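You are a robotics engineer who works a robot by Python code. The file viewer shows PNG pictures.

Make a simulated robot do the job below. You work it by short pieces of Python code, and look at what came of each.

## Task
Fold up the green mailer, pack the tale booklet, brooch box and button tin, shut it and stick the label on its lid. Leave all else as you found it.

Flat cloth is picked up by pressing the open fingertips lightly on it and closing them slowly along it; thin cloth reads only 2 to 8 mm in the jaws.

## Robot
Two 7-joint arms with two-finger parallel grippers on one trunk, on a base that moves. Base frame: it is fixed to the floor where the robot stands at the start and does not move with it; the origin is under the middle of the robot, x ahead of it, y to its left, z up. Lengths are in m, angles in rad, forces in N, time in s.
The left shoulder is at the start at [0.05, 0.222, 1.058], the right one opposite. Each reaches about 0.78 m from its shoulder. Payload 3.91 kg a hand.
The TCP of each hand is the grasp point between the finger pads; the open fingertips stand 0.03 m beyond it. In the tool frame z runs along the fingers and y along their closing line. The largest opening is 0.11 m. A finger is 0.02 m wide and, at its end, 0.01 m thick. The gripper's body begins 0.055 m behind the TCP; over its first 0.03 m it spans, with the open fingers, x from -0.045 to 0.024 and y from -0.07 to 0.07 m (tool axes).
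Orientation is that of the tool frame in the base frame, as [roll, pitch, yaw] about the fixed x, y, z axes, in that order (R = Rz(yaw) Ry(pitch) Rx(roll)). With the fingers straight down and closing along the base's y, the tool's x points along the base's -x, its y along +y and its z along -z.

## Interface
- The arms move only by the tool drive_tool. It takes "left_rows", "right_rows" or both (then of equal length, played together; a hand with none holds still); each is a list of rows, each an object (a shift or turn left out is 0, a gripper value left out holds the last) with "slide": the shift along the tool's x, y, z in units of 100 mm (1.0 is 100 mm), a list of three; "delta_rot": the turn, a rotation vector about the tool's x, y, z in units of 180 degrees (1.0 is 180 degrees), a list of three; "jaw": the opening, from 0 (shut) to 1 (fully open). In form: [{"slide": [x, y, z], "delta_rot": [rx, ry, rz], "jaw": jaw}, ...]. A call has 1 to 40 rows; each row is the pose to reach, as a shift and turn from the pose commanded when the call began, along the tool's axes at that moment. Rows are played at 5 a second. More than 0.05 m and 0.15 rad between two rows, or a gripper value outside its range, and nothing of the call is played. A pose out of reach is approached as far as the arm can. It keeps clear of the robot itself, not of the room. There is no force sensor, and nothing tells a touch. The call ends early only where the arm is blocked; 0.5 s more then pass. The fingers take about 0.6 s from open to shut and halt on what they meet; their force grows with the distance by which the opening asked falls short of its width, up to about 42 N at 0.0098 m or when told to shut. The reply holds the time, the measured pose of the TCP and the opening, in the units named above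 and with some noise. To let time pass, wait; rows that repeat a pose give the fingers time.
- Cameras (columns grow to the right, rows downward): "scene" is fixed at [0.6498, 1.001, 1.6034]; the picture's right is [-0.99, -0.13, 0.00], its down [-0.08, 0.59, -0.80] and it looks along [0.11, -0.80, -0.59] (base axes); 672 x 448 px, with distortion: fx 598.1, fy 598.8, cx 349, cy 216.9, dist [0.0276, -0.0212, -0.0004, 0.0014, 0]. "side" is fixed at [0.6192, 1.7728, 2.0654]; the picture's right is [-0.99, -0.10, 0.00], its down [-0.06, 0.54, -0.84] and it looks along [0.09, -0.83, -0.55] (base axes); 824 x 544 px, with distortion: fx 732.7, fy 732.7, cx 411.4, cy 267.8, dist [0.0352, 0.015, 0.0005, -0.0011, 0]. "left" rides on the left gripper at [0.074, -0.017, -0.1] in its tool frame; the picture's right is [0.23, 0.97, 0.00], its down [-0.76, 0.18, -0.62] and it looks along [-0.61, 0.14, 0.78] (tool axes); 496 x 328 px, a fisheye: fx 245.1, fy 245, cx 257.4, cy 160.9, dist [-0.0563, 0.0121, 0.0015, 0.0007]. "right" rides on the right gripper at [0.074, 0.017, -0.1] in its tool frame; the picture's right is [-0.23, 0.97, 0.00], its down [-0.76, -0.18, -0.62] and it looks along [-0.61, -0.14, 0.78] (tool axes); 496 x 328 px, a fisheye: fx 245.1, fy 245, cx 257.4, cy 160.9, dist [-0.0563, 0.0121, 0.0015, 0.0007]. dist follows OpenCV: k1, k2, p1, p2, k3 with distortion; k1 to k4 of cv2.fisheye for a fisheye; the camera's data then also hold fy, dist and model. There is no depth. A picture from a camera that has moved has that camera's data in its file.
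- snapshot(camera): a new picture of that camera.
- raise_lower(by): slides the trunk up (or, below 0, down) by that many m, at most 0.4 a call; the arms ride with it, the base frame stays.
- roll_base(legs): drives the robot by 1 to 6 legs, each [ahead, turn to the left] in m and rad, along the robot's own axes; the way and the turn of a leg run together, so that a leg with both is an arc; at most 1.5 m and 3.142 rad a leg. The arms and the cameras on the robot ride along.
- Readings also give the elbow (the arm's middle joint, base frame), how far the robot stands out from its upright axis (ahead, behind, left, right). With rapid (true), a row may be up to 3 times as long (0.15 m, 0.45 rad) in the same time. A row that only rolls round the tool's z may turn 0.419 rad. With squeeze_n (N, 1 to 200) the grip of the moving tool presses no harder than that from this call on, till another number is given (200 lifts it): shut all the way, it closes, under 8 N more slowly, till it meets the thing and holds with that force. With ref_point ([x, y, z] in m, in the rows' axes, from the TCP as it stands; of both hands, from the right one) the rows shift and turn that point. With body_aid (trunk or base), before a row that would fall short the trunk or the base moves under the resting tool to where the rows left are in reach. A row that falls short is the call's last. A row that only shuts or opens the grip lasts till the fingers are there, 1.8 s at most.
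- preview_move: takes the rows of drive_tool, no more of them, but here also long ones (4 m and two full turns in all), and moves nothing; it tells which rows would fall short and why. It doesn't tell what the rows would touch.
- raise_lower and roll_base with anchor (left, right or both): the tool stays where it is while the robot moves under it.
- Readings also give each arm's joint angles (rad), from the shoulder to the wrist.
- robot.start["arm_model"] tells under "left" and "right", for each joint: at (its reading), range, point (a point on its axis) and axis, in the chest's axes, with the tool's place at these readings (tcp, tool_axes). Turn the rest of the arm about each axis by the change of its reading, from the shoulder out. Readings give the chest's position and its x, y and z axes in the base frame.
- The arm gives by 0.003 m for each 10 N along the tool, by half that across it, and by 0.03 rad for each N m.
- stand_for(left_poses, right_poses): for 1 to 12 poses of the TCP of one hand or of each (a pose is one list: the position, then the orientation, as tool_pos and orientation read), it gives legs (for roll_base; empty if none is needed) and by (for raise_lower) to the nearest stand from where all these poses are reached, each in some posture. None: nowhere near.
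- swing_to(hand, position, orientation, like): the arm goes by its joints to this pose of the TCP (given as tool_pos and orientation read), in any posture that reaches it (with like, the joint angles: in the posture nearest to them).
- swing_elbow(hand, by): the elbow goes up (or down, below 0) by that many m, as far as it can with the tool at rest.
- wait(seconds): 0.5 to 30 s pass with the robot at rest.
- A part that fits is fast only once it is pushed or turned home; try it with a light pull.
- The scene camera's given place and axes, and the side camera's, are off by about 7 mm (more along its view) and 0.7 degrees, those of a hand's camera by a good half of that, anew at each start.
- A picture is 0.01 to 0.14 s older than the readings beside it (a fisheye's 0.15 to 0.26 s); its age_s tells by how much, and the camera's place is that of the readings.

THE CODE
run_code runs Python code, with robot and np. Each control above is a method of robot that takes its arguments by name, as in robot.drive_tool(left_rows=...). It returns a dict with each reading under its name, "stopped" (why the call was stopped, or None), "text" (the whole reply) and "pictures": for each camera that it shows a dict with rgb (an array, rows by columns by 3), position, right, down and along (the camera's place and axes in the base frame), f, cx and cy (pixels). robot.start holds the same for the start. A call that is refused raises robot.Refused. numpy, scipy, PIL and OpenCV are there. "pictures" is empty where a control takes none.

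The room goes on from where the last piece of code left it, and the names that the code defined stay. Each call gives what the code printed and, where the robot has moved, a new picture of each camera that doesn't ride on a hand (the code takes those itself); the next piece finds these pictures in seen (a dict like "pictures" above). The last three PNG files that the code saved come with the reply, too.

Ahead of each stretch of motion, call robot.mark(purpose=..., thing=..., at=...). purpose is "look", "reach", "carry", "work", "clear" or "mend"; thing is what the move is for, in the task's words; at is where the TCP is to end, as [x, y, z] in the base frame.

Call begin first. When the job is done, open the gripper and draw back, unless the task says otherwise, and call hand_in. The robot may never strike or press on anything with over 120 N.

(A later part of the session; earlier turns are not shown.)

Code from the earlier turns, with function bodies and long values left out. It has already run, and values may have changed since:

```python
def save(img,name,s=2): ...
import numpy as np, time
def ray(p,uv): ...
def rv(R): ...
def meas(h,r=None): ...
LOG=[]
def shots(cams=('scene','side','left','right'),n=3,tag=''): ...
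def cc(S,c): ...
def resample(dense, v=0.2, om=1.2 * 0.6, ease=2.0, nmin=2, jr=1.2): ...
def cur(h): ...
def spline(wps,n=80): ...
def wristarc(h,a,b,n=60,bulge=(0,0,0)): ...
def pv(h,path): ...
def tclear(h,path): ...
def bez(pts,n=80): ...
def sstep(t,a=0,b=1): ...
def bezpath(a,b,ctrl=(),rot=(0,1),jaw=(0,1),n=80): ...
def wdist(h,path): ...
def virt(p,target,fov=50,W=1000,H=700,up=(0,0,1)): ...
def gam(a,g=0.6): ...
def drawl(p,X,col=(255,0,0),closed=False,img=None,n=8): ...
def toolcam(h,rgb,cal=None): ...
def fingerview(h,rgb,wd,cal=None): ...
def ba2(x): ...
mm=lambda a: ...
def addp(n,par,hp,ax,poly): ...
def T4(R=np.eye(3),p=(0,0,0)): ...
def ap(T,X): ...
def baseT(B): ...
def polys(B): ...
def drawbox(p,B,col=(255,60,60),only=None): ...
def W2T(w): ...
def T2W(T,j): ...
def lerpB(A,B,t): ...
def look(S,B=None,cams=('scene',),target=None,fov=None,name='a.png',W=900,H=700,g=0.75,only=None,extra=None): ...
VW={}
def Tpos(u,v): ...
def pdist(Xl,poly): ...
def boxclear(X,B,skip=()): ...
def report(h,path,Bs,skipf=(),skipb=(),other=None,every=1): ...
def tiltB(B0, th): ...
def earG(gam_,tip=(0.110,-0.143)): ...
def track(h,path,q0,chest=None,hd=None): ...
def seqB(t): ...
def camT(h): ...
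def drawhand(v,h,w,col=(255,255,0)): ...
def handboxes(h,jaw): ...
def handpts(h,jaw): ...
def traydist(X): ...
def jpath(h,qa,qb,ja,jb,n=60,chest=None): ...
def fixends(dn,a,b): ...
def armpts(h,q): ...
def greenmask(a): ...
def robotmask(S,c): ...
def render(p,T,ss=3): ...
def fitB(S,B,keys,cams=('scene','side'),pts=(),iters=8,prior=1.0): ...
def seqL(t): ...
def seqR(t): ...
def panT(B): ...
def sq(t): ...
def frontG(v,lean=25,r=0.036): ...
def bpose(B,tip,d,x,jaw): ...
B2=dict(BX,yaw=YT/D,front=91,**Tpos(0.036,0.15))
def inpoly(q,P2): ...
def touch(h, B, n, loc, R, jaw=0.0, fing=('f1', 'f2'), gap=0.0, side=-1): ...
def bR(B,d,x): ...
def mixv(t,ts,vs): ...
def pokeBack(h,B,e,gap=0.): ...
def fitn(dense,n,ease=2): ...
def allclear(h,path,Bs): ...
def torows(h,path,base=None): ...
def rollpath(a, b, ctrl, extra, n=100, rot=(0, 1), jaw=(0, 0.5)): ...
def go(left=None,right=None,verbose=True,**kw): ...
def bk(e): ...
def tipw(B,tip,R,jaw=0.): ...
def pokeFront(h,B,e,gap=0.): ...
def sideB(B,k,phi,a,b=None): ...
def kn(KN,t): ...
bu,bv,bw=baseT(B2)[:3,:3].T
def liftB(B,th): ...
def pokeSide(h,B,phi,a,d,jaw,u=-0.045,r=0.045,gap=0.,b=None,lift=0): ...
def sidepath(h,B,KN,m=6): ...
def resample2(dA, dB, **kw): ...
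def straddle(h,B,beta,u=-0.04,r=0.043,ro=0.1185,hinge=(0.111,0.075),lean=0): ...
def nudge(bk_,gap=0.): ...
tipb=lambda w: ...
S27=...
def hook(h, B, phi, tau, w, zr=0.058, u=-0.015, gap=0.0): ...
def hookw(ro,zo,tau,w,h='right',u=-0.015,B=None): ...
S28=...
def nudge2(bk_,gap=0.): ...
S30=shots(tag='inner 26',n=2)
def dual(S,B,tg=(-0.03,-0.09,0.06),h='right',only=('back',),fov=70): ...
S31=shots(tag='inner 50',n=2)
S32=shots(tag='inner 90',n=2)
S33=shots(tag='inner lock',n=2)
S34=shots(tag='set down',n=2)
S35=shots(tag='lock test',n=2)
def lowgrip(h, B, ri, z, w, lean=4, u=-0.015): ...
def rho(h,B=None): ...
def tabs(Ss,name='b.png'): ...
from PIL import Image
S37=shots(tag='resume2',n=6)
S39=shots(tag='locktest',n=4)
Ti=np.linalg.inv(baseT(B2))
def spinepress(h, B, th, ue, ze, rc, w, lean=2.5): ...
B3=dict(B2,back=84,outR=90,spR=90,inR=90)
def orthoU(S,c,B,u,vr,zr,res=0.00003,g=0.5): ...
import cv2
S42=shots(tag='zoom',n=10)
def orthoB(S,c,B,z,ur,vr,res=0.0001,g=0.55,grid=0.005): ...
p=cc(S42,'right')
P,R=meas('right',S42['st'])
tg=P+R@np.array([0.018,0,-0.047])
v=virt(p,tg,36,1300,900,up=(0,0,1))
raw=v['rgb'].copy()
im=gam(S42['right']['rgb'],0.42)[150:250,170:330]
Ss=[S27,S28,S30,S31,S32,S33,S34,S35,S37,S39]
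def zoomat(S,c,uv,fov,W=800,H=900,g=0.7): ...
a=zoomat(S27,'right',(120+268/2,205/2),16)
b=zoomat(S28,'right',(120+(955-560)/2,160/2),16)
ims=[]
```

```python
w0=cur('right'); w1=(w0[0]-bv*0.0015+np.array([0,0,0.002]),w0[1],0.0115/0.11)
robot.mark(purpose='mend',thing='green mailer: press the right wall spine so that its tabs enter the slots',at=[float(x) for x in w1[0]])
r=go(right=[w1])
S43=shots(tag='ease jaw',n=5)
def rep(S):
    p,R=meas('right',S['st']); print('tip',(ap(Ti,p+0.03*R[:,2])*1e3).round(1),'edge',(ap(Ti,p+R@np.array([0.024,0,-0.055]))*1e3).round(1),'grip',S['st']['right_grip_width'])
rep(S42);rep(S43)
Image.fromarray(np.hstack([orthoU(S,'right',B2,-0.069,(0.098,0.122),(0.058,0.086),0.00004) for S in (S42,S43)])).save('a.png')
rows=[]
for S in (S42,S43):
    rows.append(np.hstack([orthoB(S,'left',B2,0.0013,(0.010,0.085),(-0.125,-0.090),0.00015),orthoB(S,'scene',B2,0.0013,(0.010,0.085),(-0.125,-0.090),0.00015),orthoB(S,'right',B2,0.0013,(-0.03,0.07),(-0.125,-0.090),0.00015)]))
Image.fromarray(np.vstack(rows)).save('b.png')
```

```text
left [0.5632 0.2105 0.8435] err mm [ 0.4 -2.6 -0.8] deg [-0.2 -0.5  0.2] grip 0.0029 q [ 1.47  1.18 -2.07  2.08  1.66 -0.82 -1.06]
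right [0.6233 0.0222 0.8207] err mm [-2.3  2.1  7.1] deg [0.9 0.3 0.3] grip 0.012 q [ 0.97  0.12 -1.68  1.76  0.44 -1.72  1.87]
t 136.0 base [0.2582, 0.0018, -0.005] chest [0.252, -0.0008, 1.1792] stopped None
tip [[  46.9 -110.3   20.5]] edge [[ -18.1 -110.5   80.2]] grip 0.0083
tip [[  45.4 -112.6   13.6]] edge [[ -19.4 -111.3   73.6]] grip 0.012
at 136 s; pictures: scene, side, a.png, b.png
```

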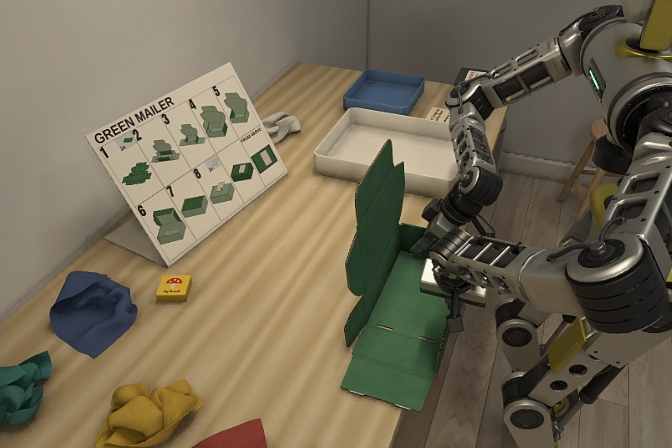

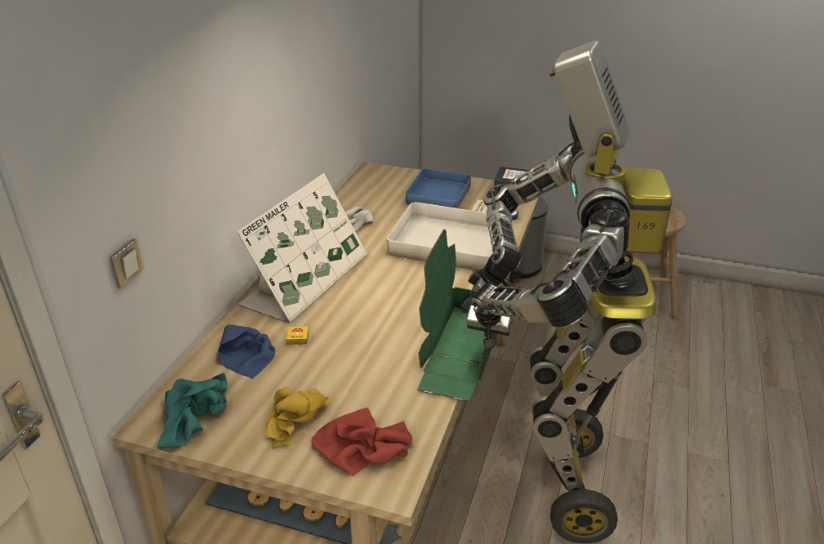

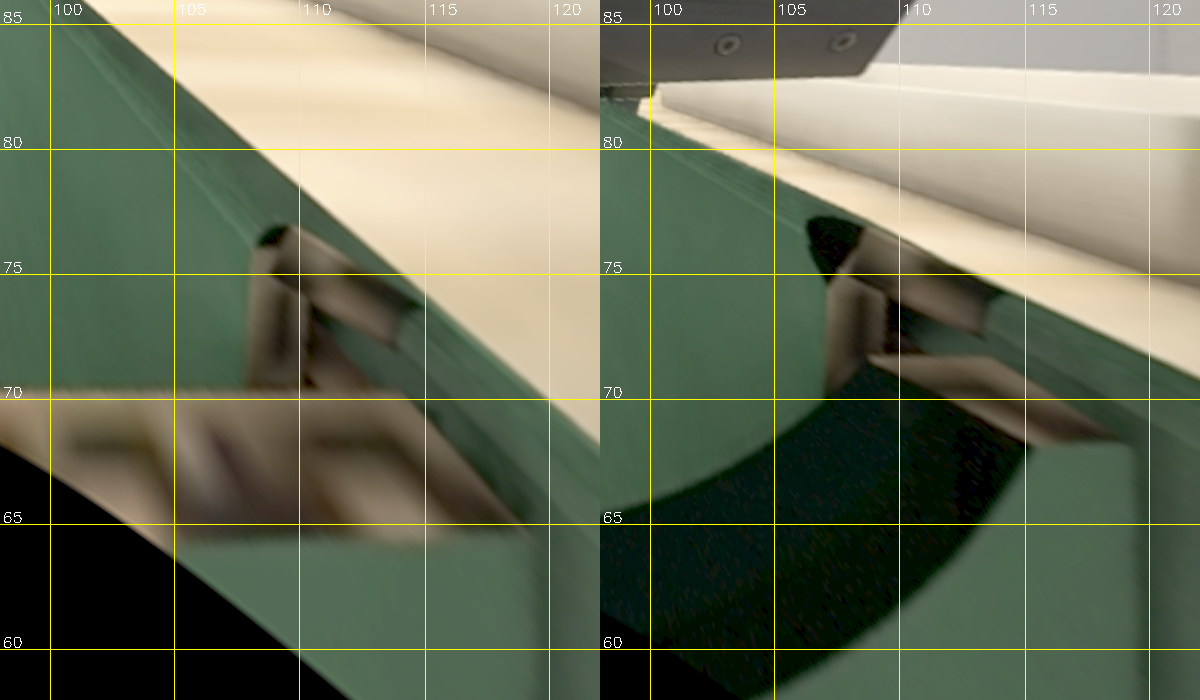

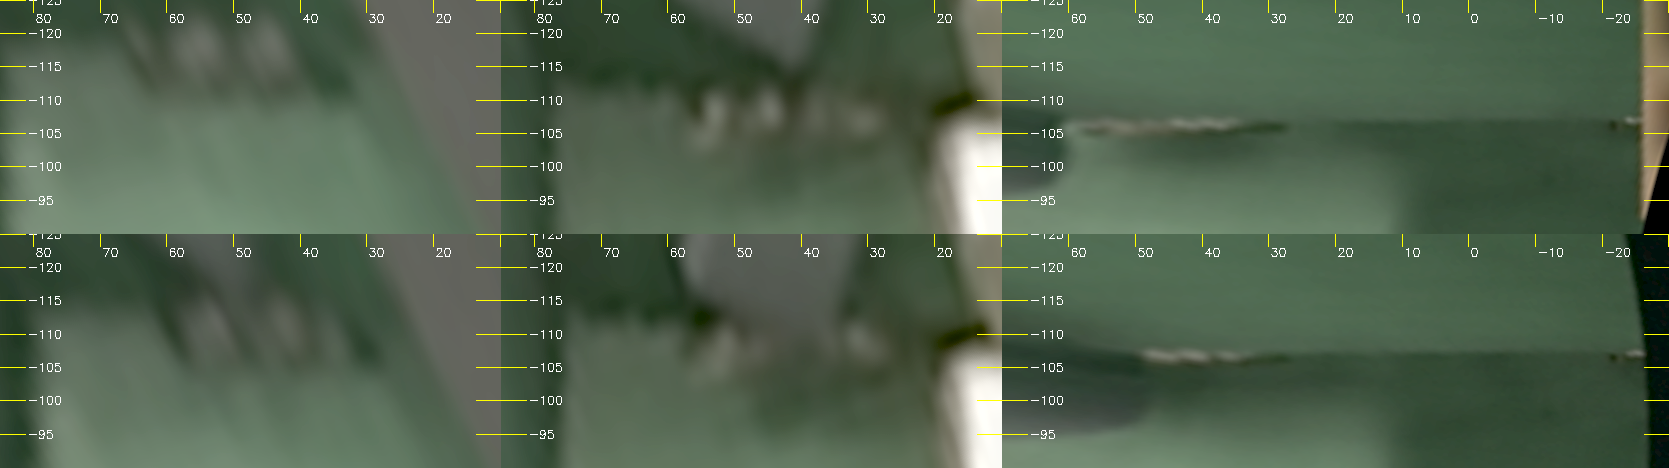

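```python
def underbody(S,name):
    p=cc(S,'right'); P,R=meas('right',S['st'])
    tg=P+R@np.array([0.018,0,-0.047])
    v=virt(p,tg,45,1300,900,up=(0,0,1)); v['rgb']=gam(v['rgb'],0.42)
    drawl(v,np.array([P+R@np.array([0.024,y,-0.055]) for y in (-0.06,0.06)]),(255,0,0))
    Image.fromarray(v['rgb']).save(name)
underbody(S43,'a.png')
save(gam(S43['right']['rgb'],0.55),'b.png',3)
ims=[]
for S in (S39,S42,S43):
    look(S,None,('scene',),target=ap(baseT(B2),[0.0,-0.05,0.1])[0],fov=22,W=640,H=800,g=0.6,name='c.png'); ims.append(VW['scene']['rgb'])
Image.fromarray(np.hstack(ims)).save('c.png')
print(ap(Ti,cc(S43,'right')['position']))
```

```text
[[-0.08166893 -0.09374776  0.08419231]]
at 136 s; pictures: a.png, b.png, c.png
```

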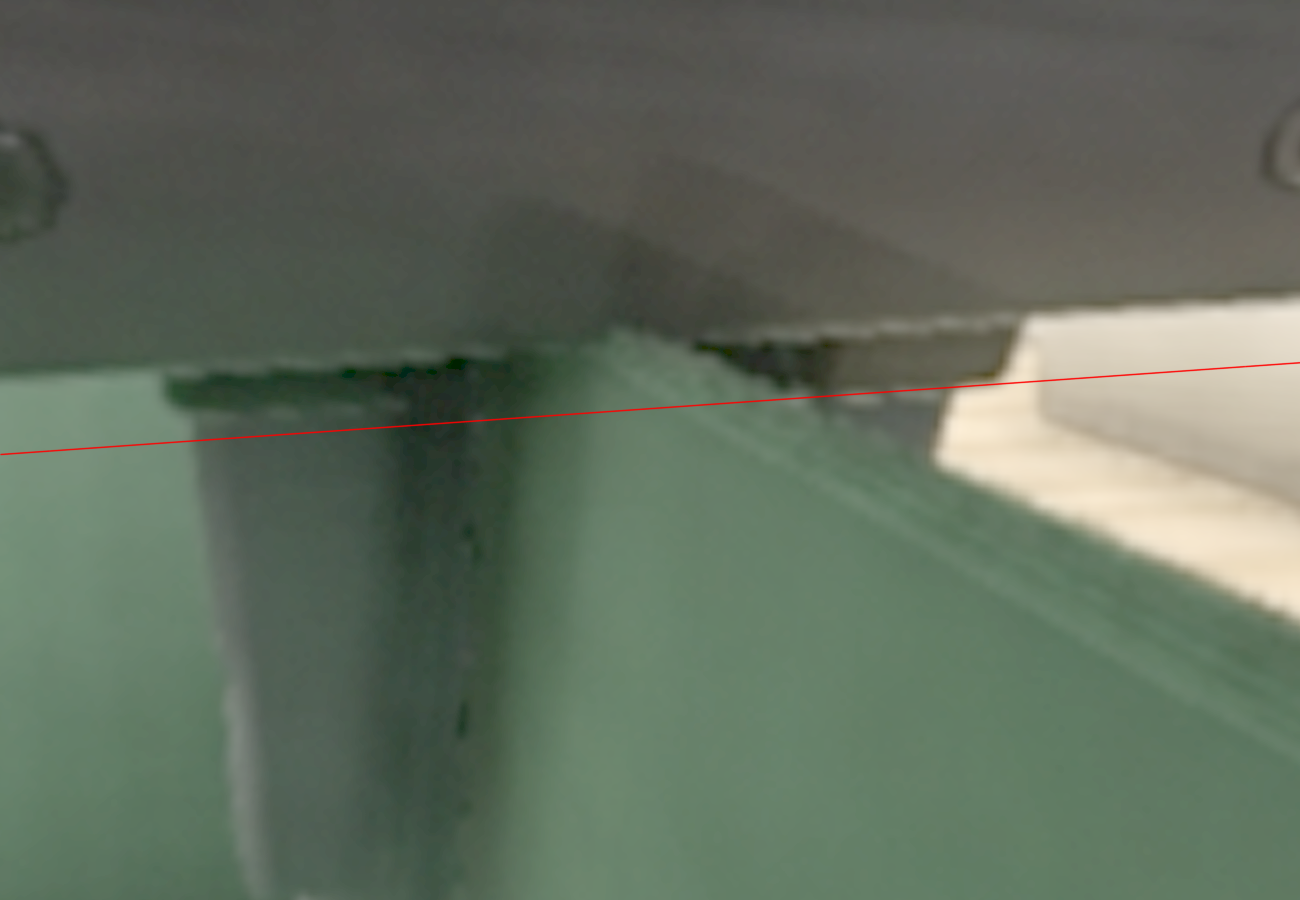

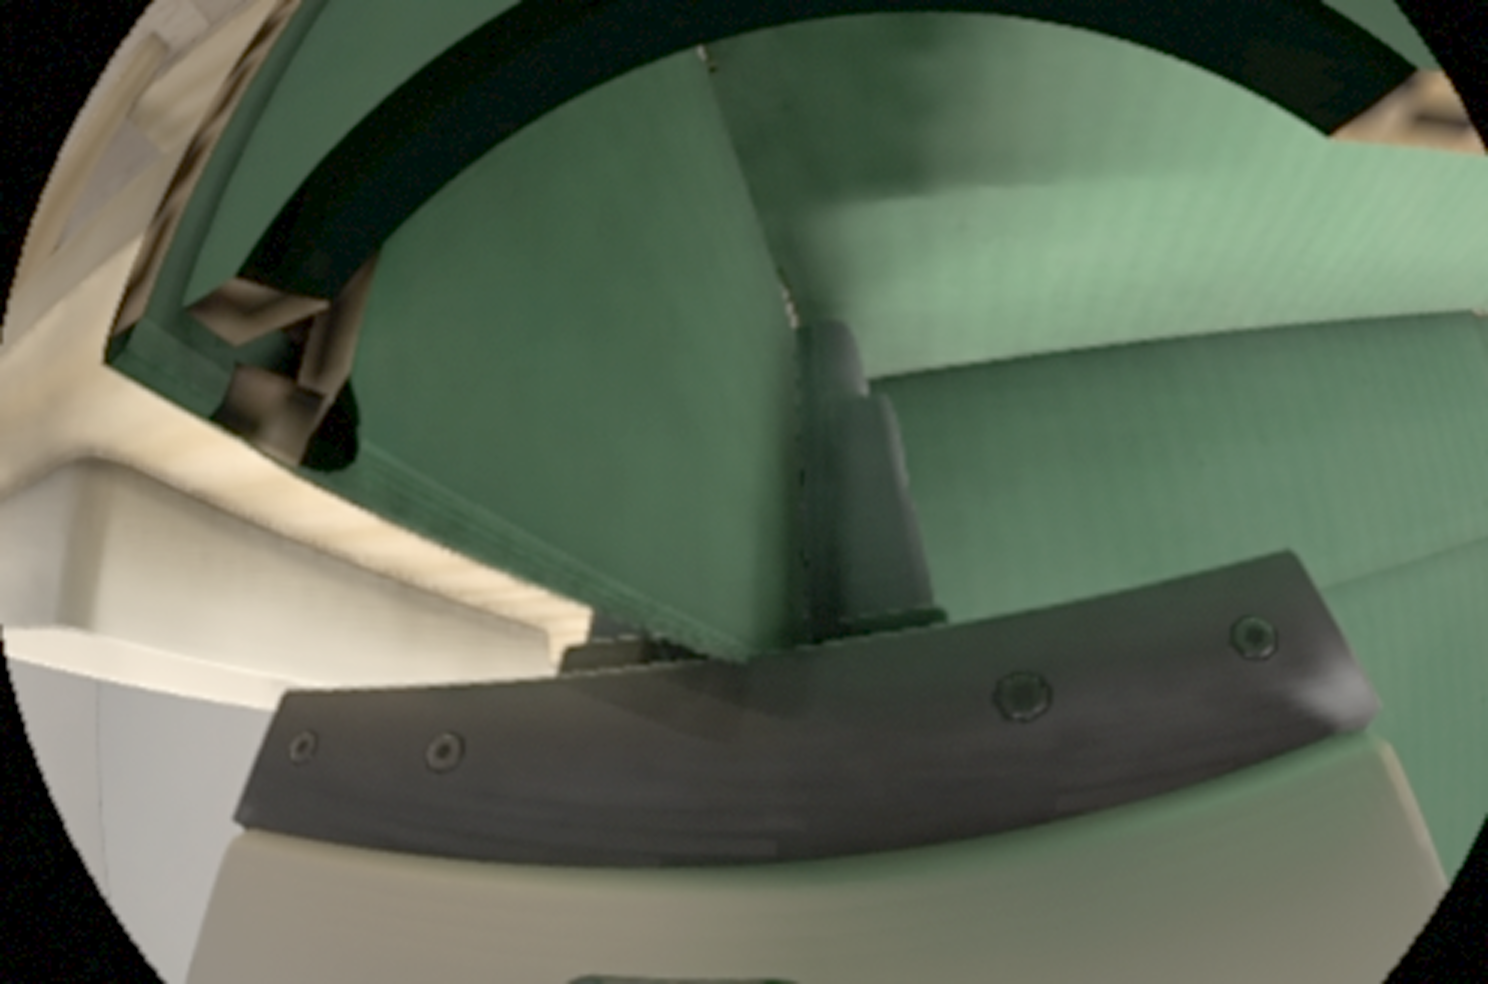

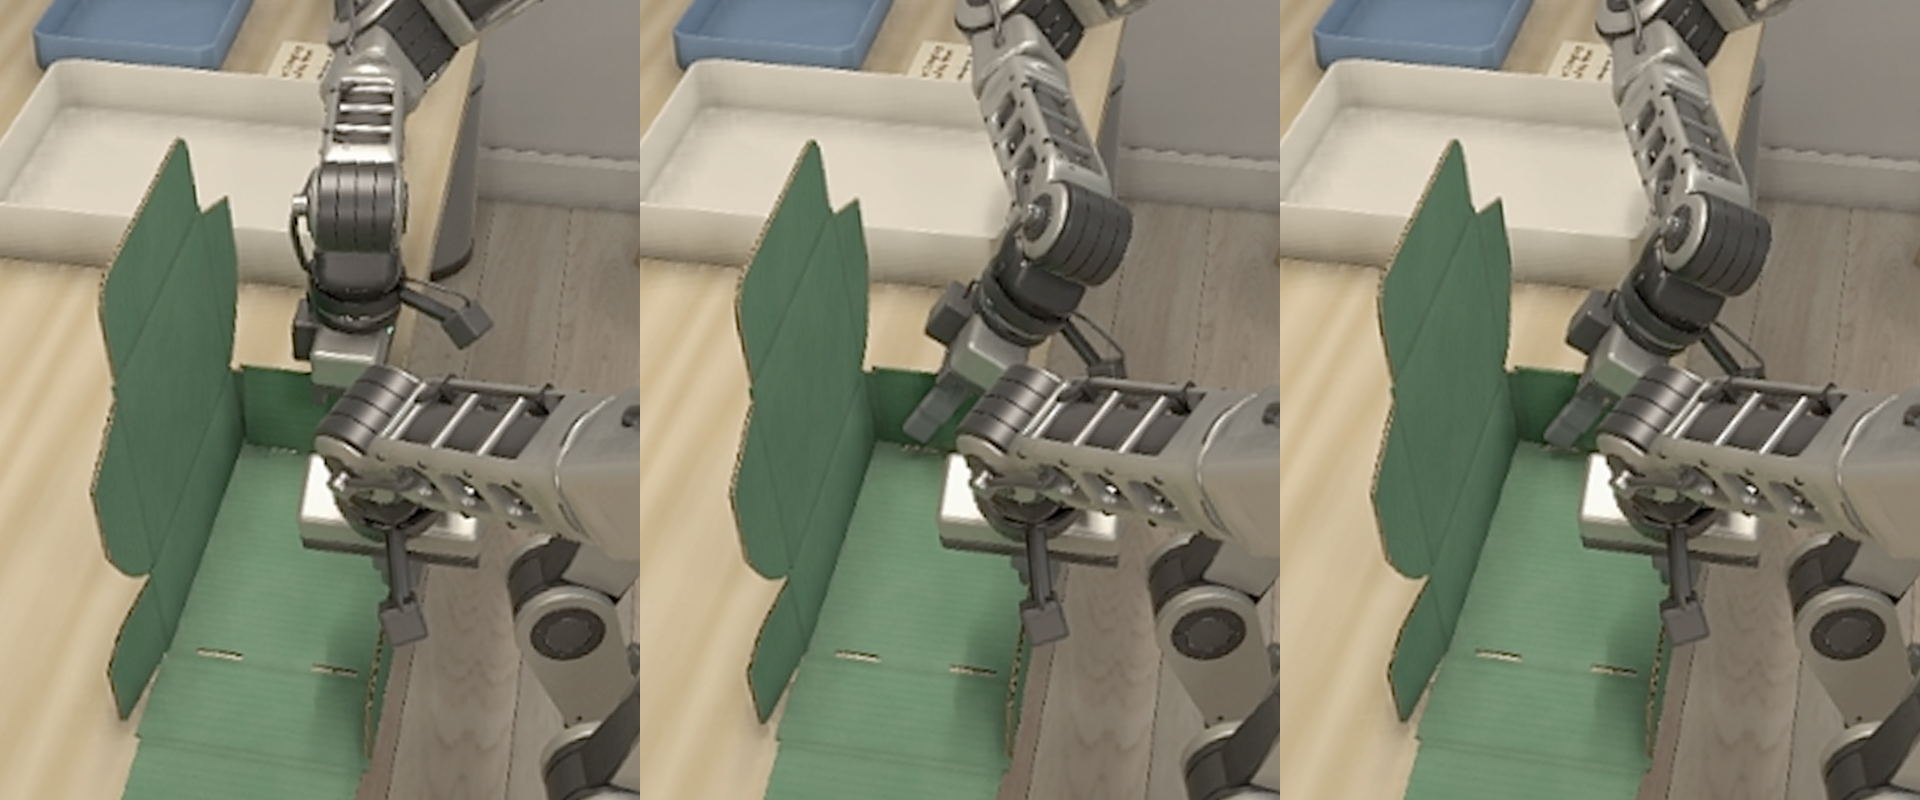

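```python
w0=cur('right'); w1=(w0[0]+np.array([0,0,-0.007])-bv*0.001,w0[1],w0[2])
robot.mark(purpose='mend',thing='green mailer: press the right wall spine so that its tabs enter the slots',at=[float(x) for x in w1[0]])
r=go(right=resample(spline([w0,w1]),v=0.02,ease=1.0))
S44=shots(tag='press more',n=5)
rep(S43);rep(S44)
def cmp2(Ss):
    Image.fromarray(np.hstack([orthoU(S,'right',B2,-0.069,(0.098,0.122),(0.058,0.086),0.00004) for S in Ss])).save('a.png')
    rows=[]
    for S in Ss:
        rows.append(np.hstack([orthoB(S,'left',B2,0.0013,(0.010,0.085),(-0.125,-0.090),0.00015),orthoB(S,'scene',B2,0.0013,(0.010,0.085),(-0.125,-0.090),0.00015),orthoB(S,'right',B2,0.0013,(-0.03,0.07),(-0.125,-0.090),0.00015)]))
    Image.fromarray(np.vstack(rows)).save('b.png')
cmp2([S43,S44]); save(gam(S44['right']['rgb'],0.55),'c.png',3)
```

```text
left [0.5632 0.2106 0.8435] err mm [ 0.4 -2.5 -0.8] deg [-0.3 -0.6  0.2] grip 0.0029 q [ 1.46  1.18 -2.07  2.08  1.66 -0.82 -1.06]
right [0.6221 0.0224 0.8183] err mm [-3.3  3.3 11.7] deg [1.1 0.4 0.3] grip 0.0118 q [ 0.96  0.12 -1.68  1.75  0.44 -1.72  1.87]
t 136.9 base [0.2582, 0.0017, -0.005] chest [0.2517, -0.0009, 1.1797] stopped None
tip [[  45.4 -112.6   13.6]] edge [[ -19.4 -111.3   73.6]] grip 0.012
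tip [[  44.2 -112.7   11.2]] edge [[ -20.6 -111.4   71.3]] grip 0.0118
at 138 s; pictures: scene, side, a.png, b.png, c.png
```

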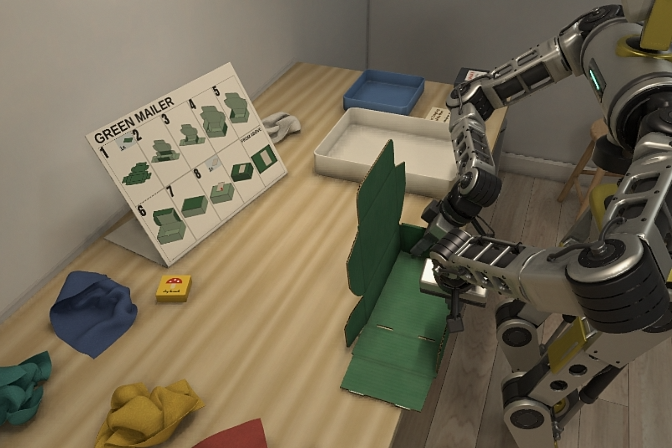

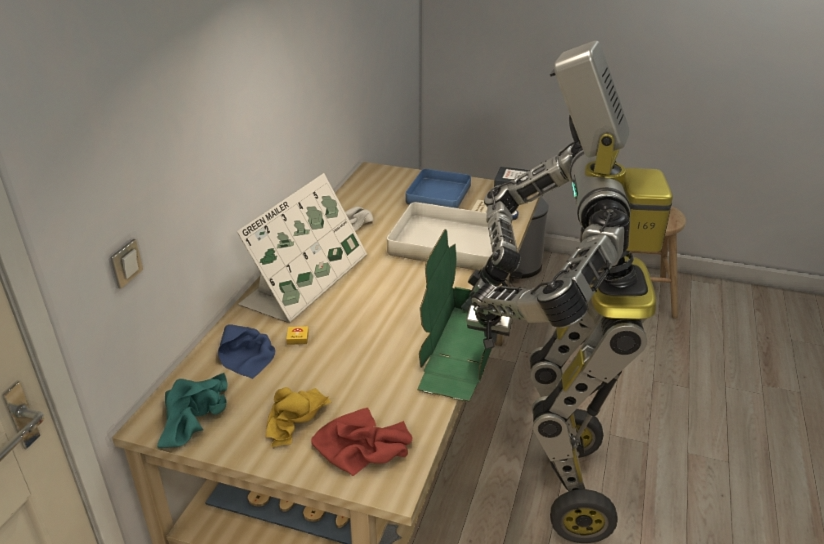

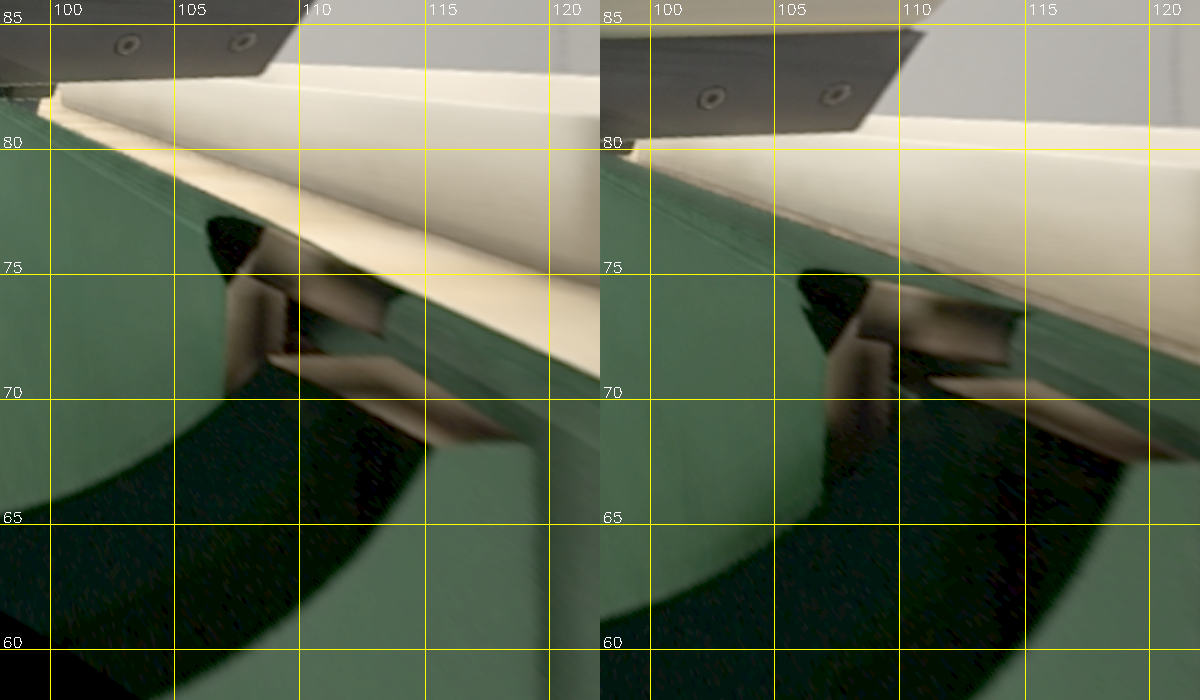

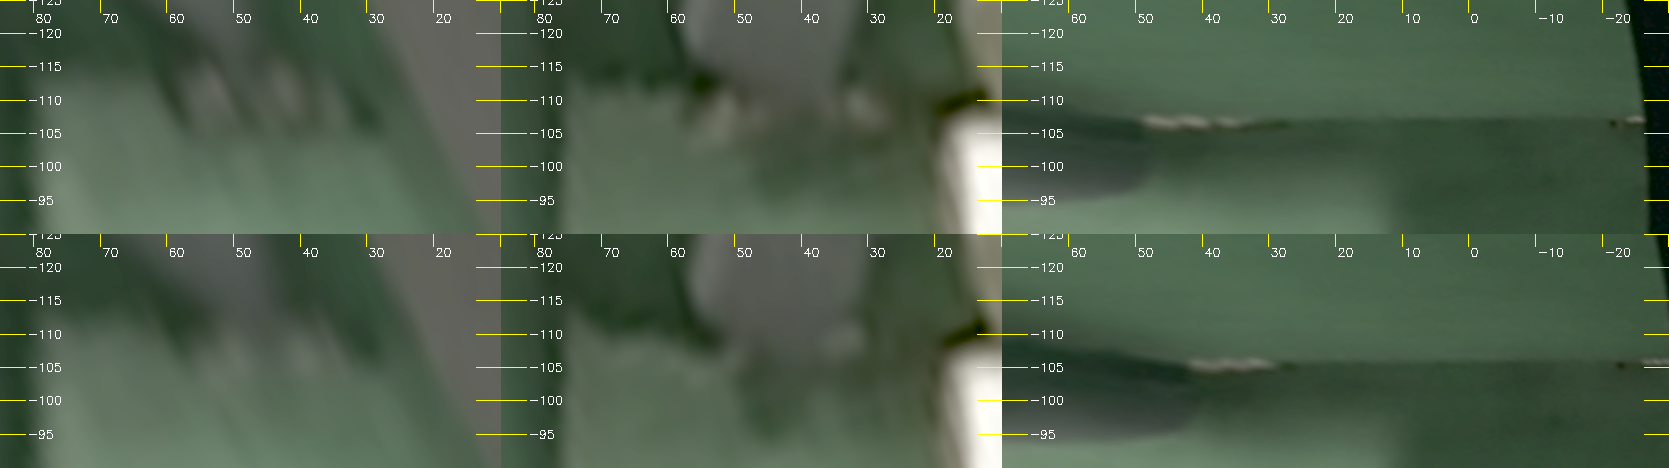

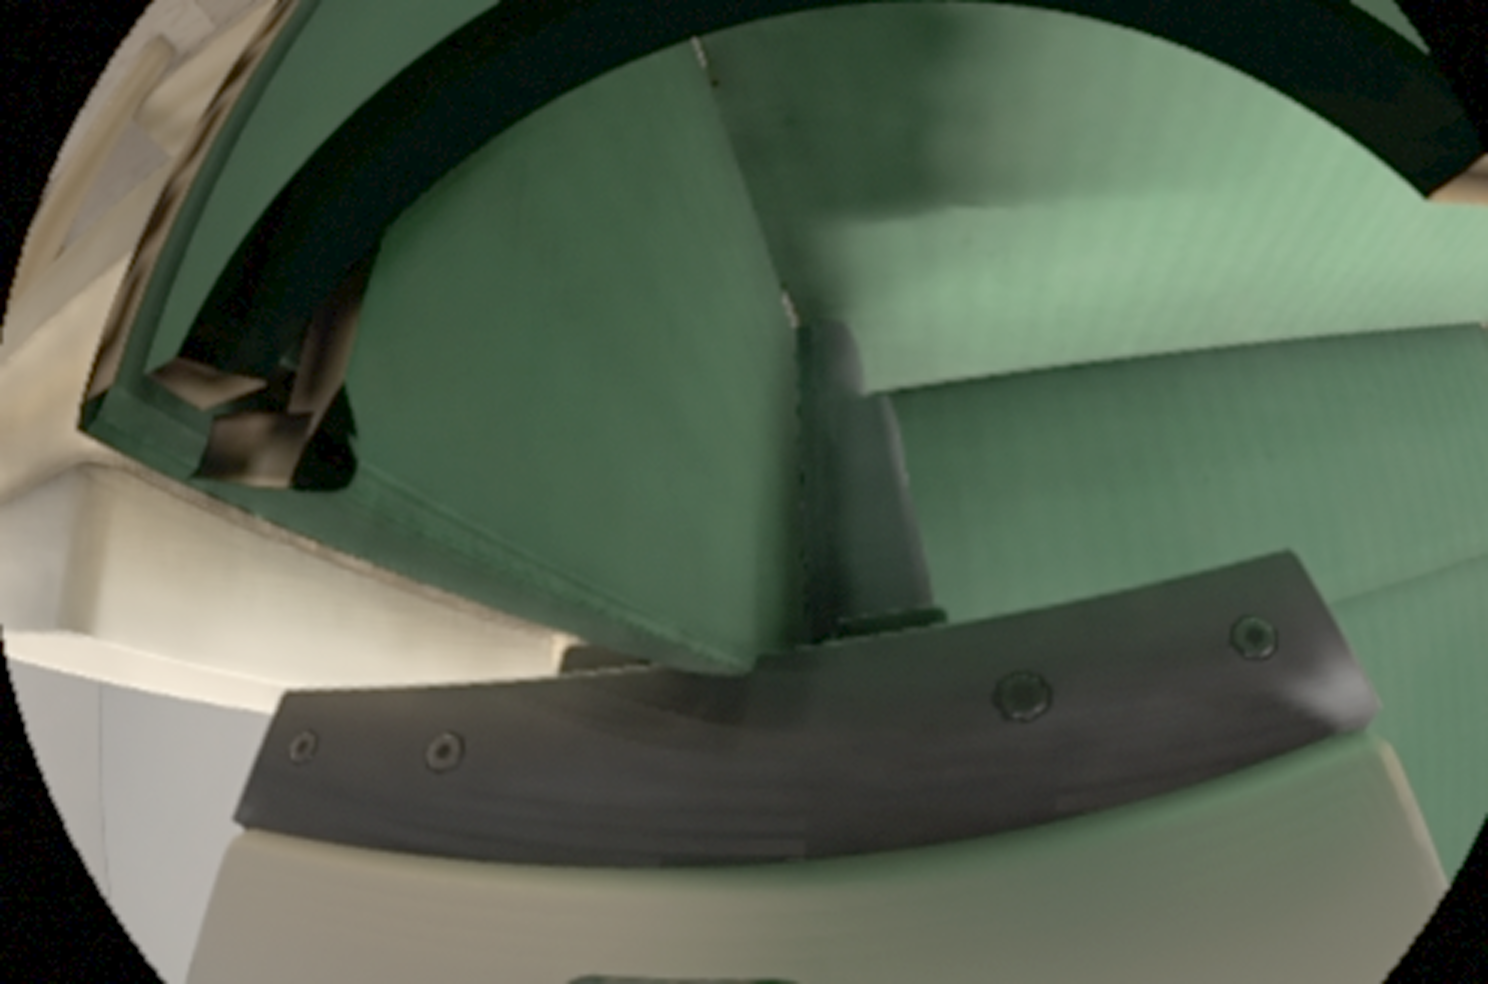

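```python
w0=cur('right'); w1=(w0[0]+np.array([0,0,-0.005])+bu*0.002,w0[1],w0[2])
robot.mark(purpose='work',thing='green mailer: press the right wall spine home',at=[float(x) for x in w1[0]])
r=go(right=resample(spline([w0,w1]),v=0.02,ease=1.0))
S45=shots(tag='press more2',n=5)
rep(S44);rep(S45)
cmp2([S44,S45]); save(gam(S45['right']['rgb'],0.55),'c.png',3)
```

```text
left [0.563  0.2106 0.8435] err mm [ 0.2 -2.5 -0.8] deg [-0.3 -0.6  0.2] grip 0.0029 q [ 1.46  1.18 -2.07  2.08  1.66 -0.82 -1.06]
right [0.6236 0.023  0.8159] err mm [-3.7  4.3 14.3] deg [1.2 1.1 0.3] grip 0.0115 q [ 0.96  0.12 -1.68  1.74  0.44 -1.71  1.87]
t 138.5 base [0.2582, 0.0017, -0.005] chest [0.2506, -0.0007, 1.1788] stopped None
tip [[  44.2 -112.7   11.2]] edge [[ -20.6 -111.4   71.3]] grip 0.0118
tip [[  45.2 -111.7    8.6]] edge [[ -18.8 -110.5   69.5]] grip 0.0115
at 139 s; pictures: scene, side, a.png, b.png, c.png
```

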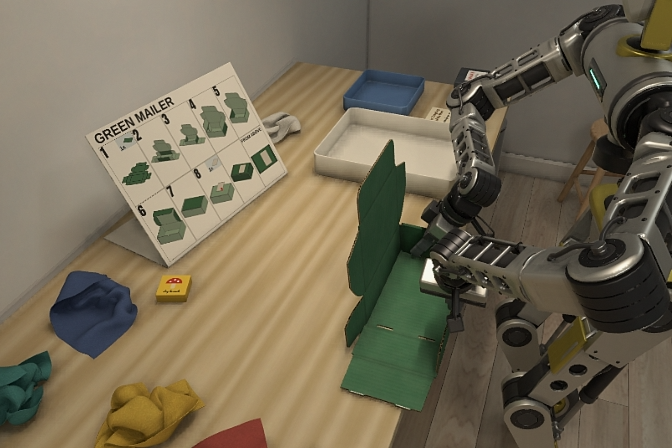

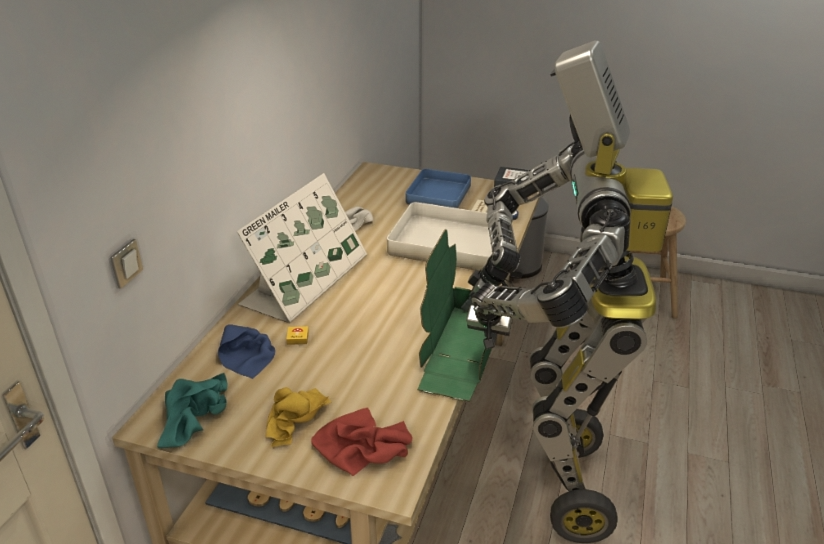

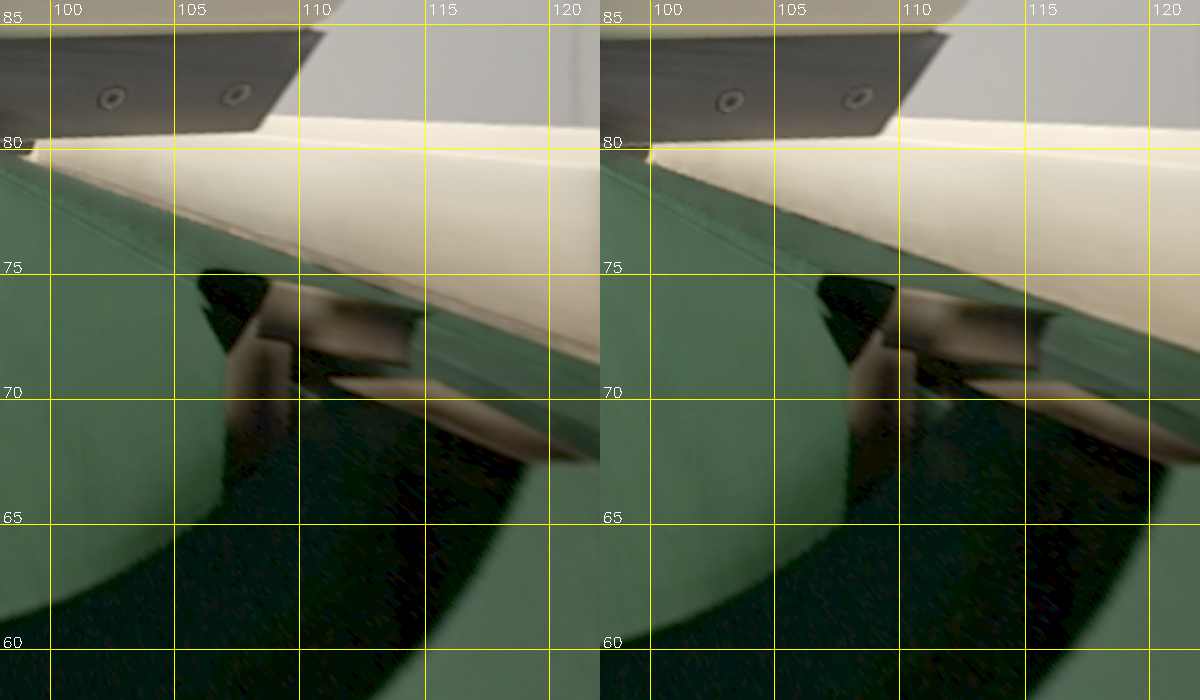

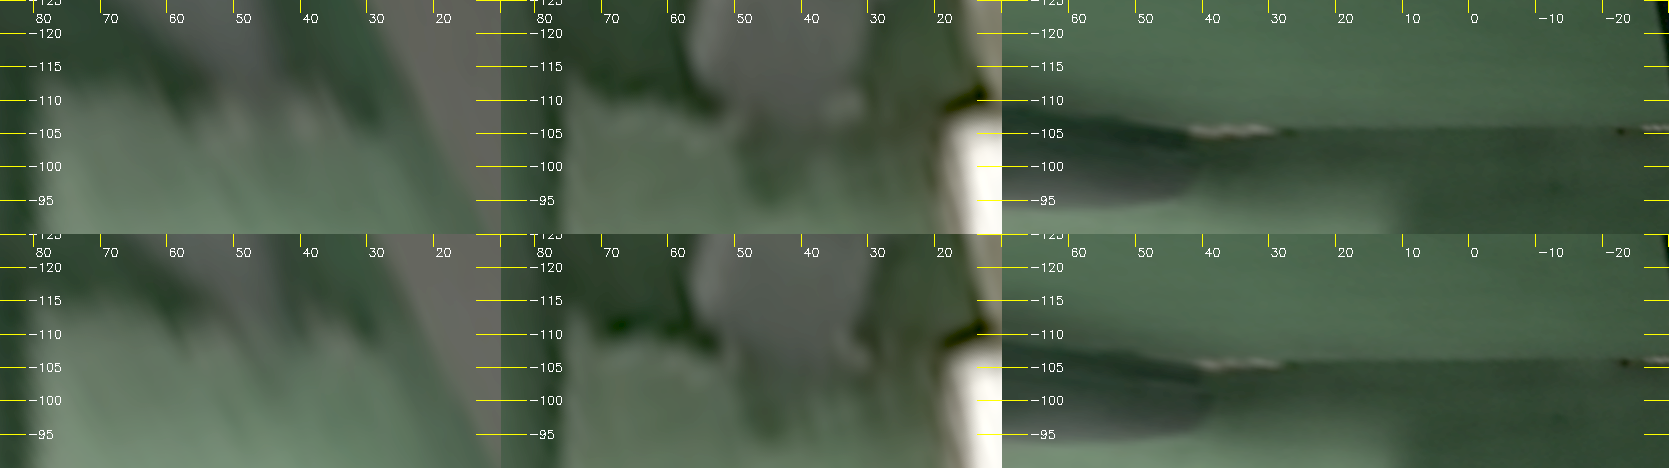

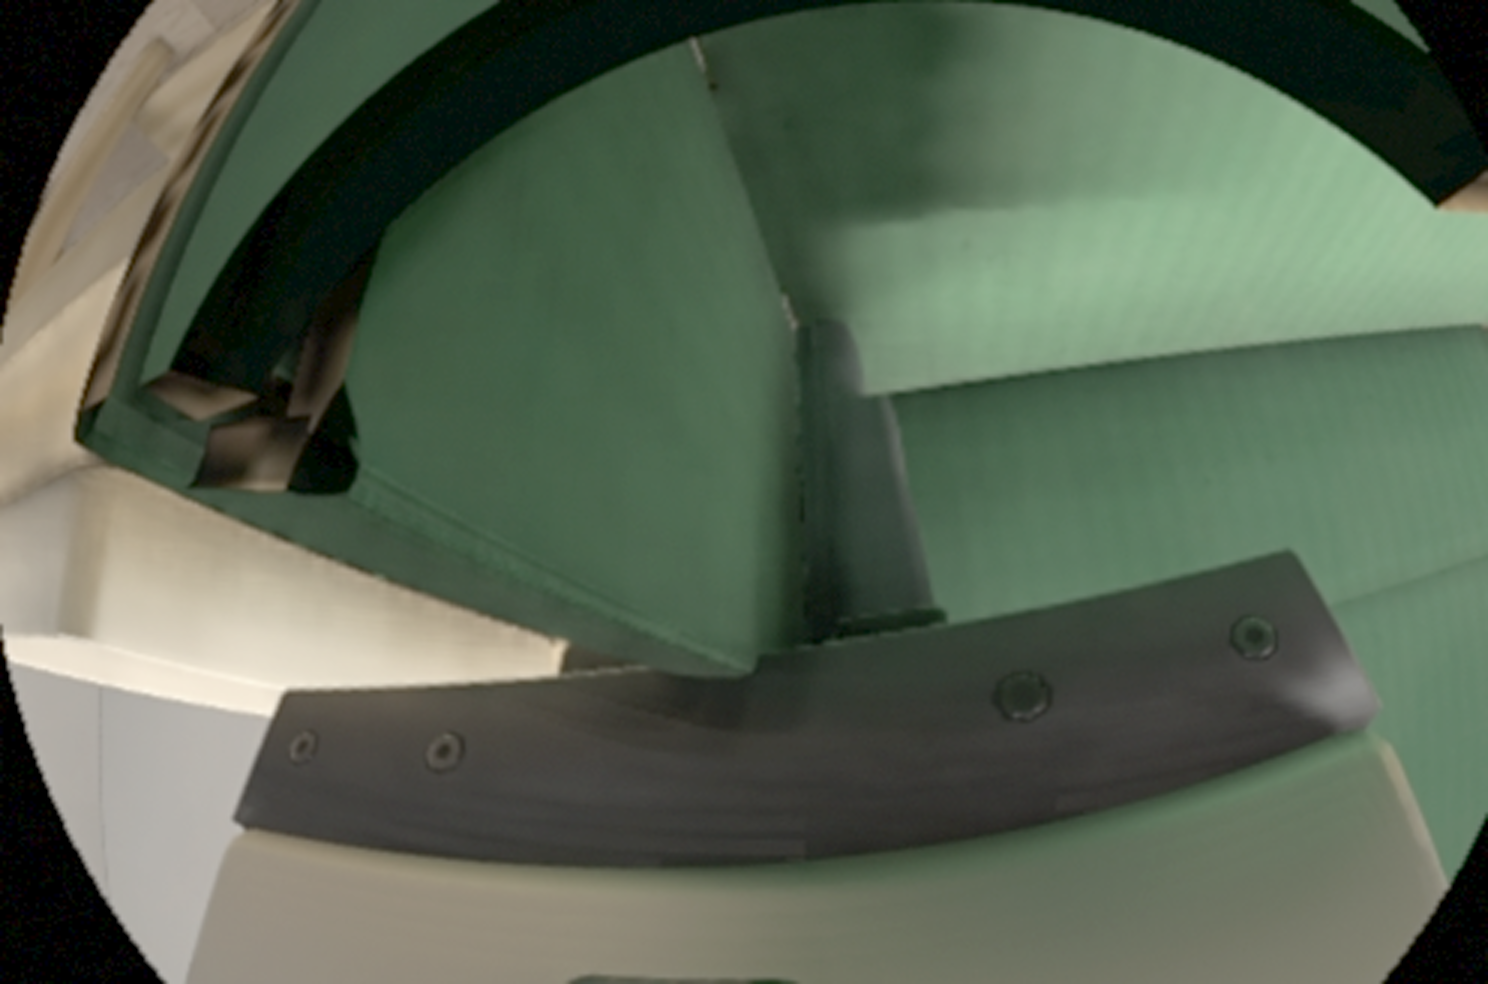

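```python
w0=cur('right')
w1=spinepress('right',B3,29,-0.019,0.081,0.1095,0.026,1.5)
robot.mark(purpose='work',thing='green mailer: check that the right wall stays locked',at=[float(x) for x in w1[0]])
pth=resample(bezpath(w0,w1,jaw=(0,0.35)),v=0.06,ease=1.5)
print(len(pth),[round(w[2]*110) for w in pth])
r=go(right=pth)
S46=shots(tag='lock test2',n=5)
rep(S45);rep(S46)
cmp2([S45,S46]); save(gam(S46['right']['rgb'],0.55),'c.png',3)
```

```text
4 [17, 26, 26, 26]
left [0.5624 0.2127 0.8447] err mm [-0.4 -0.4  0.4] deg [-0.2 -0.3  0.1] grip 0.0029 q [ 1.47  1.19 -2.07  2.08  1.66 -0.83 -1.07]
right [0.6204 0.0244 0.8267] err mm [-2.2  0.5  0.7] deg [ 0.1 -0.  -0.1] grip 0.0256 q [ 0.96  0.12 -1.64  1.77  0.47 -1.74  1.86]
t 140.2 base [0.2582, 0.0018, -0.005] chest [0.2527, 0.0005, 1.1789] stopped None
tip [[  45.2 -111.7    8.6]] edge [[ -18.8 -110.5   69.5]] grip 0.0115
tip [[  41.  -111.2   19. ]] edge [[ -21.2 -109.5   81.7]] grip 0.0256
at 140 s; pictures: scene, side, a.png, b.png, c.png
```

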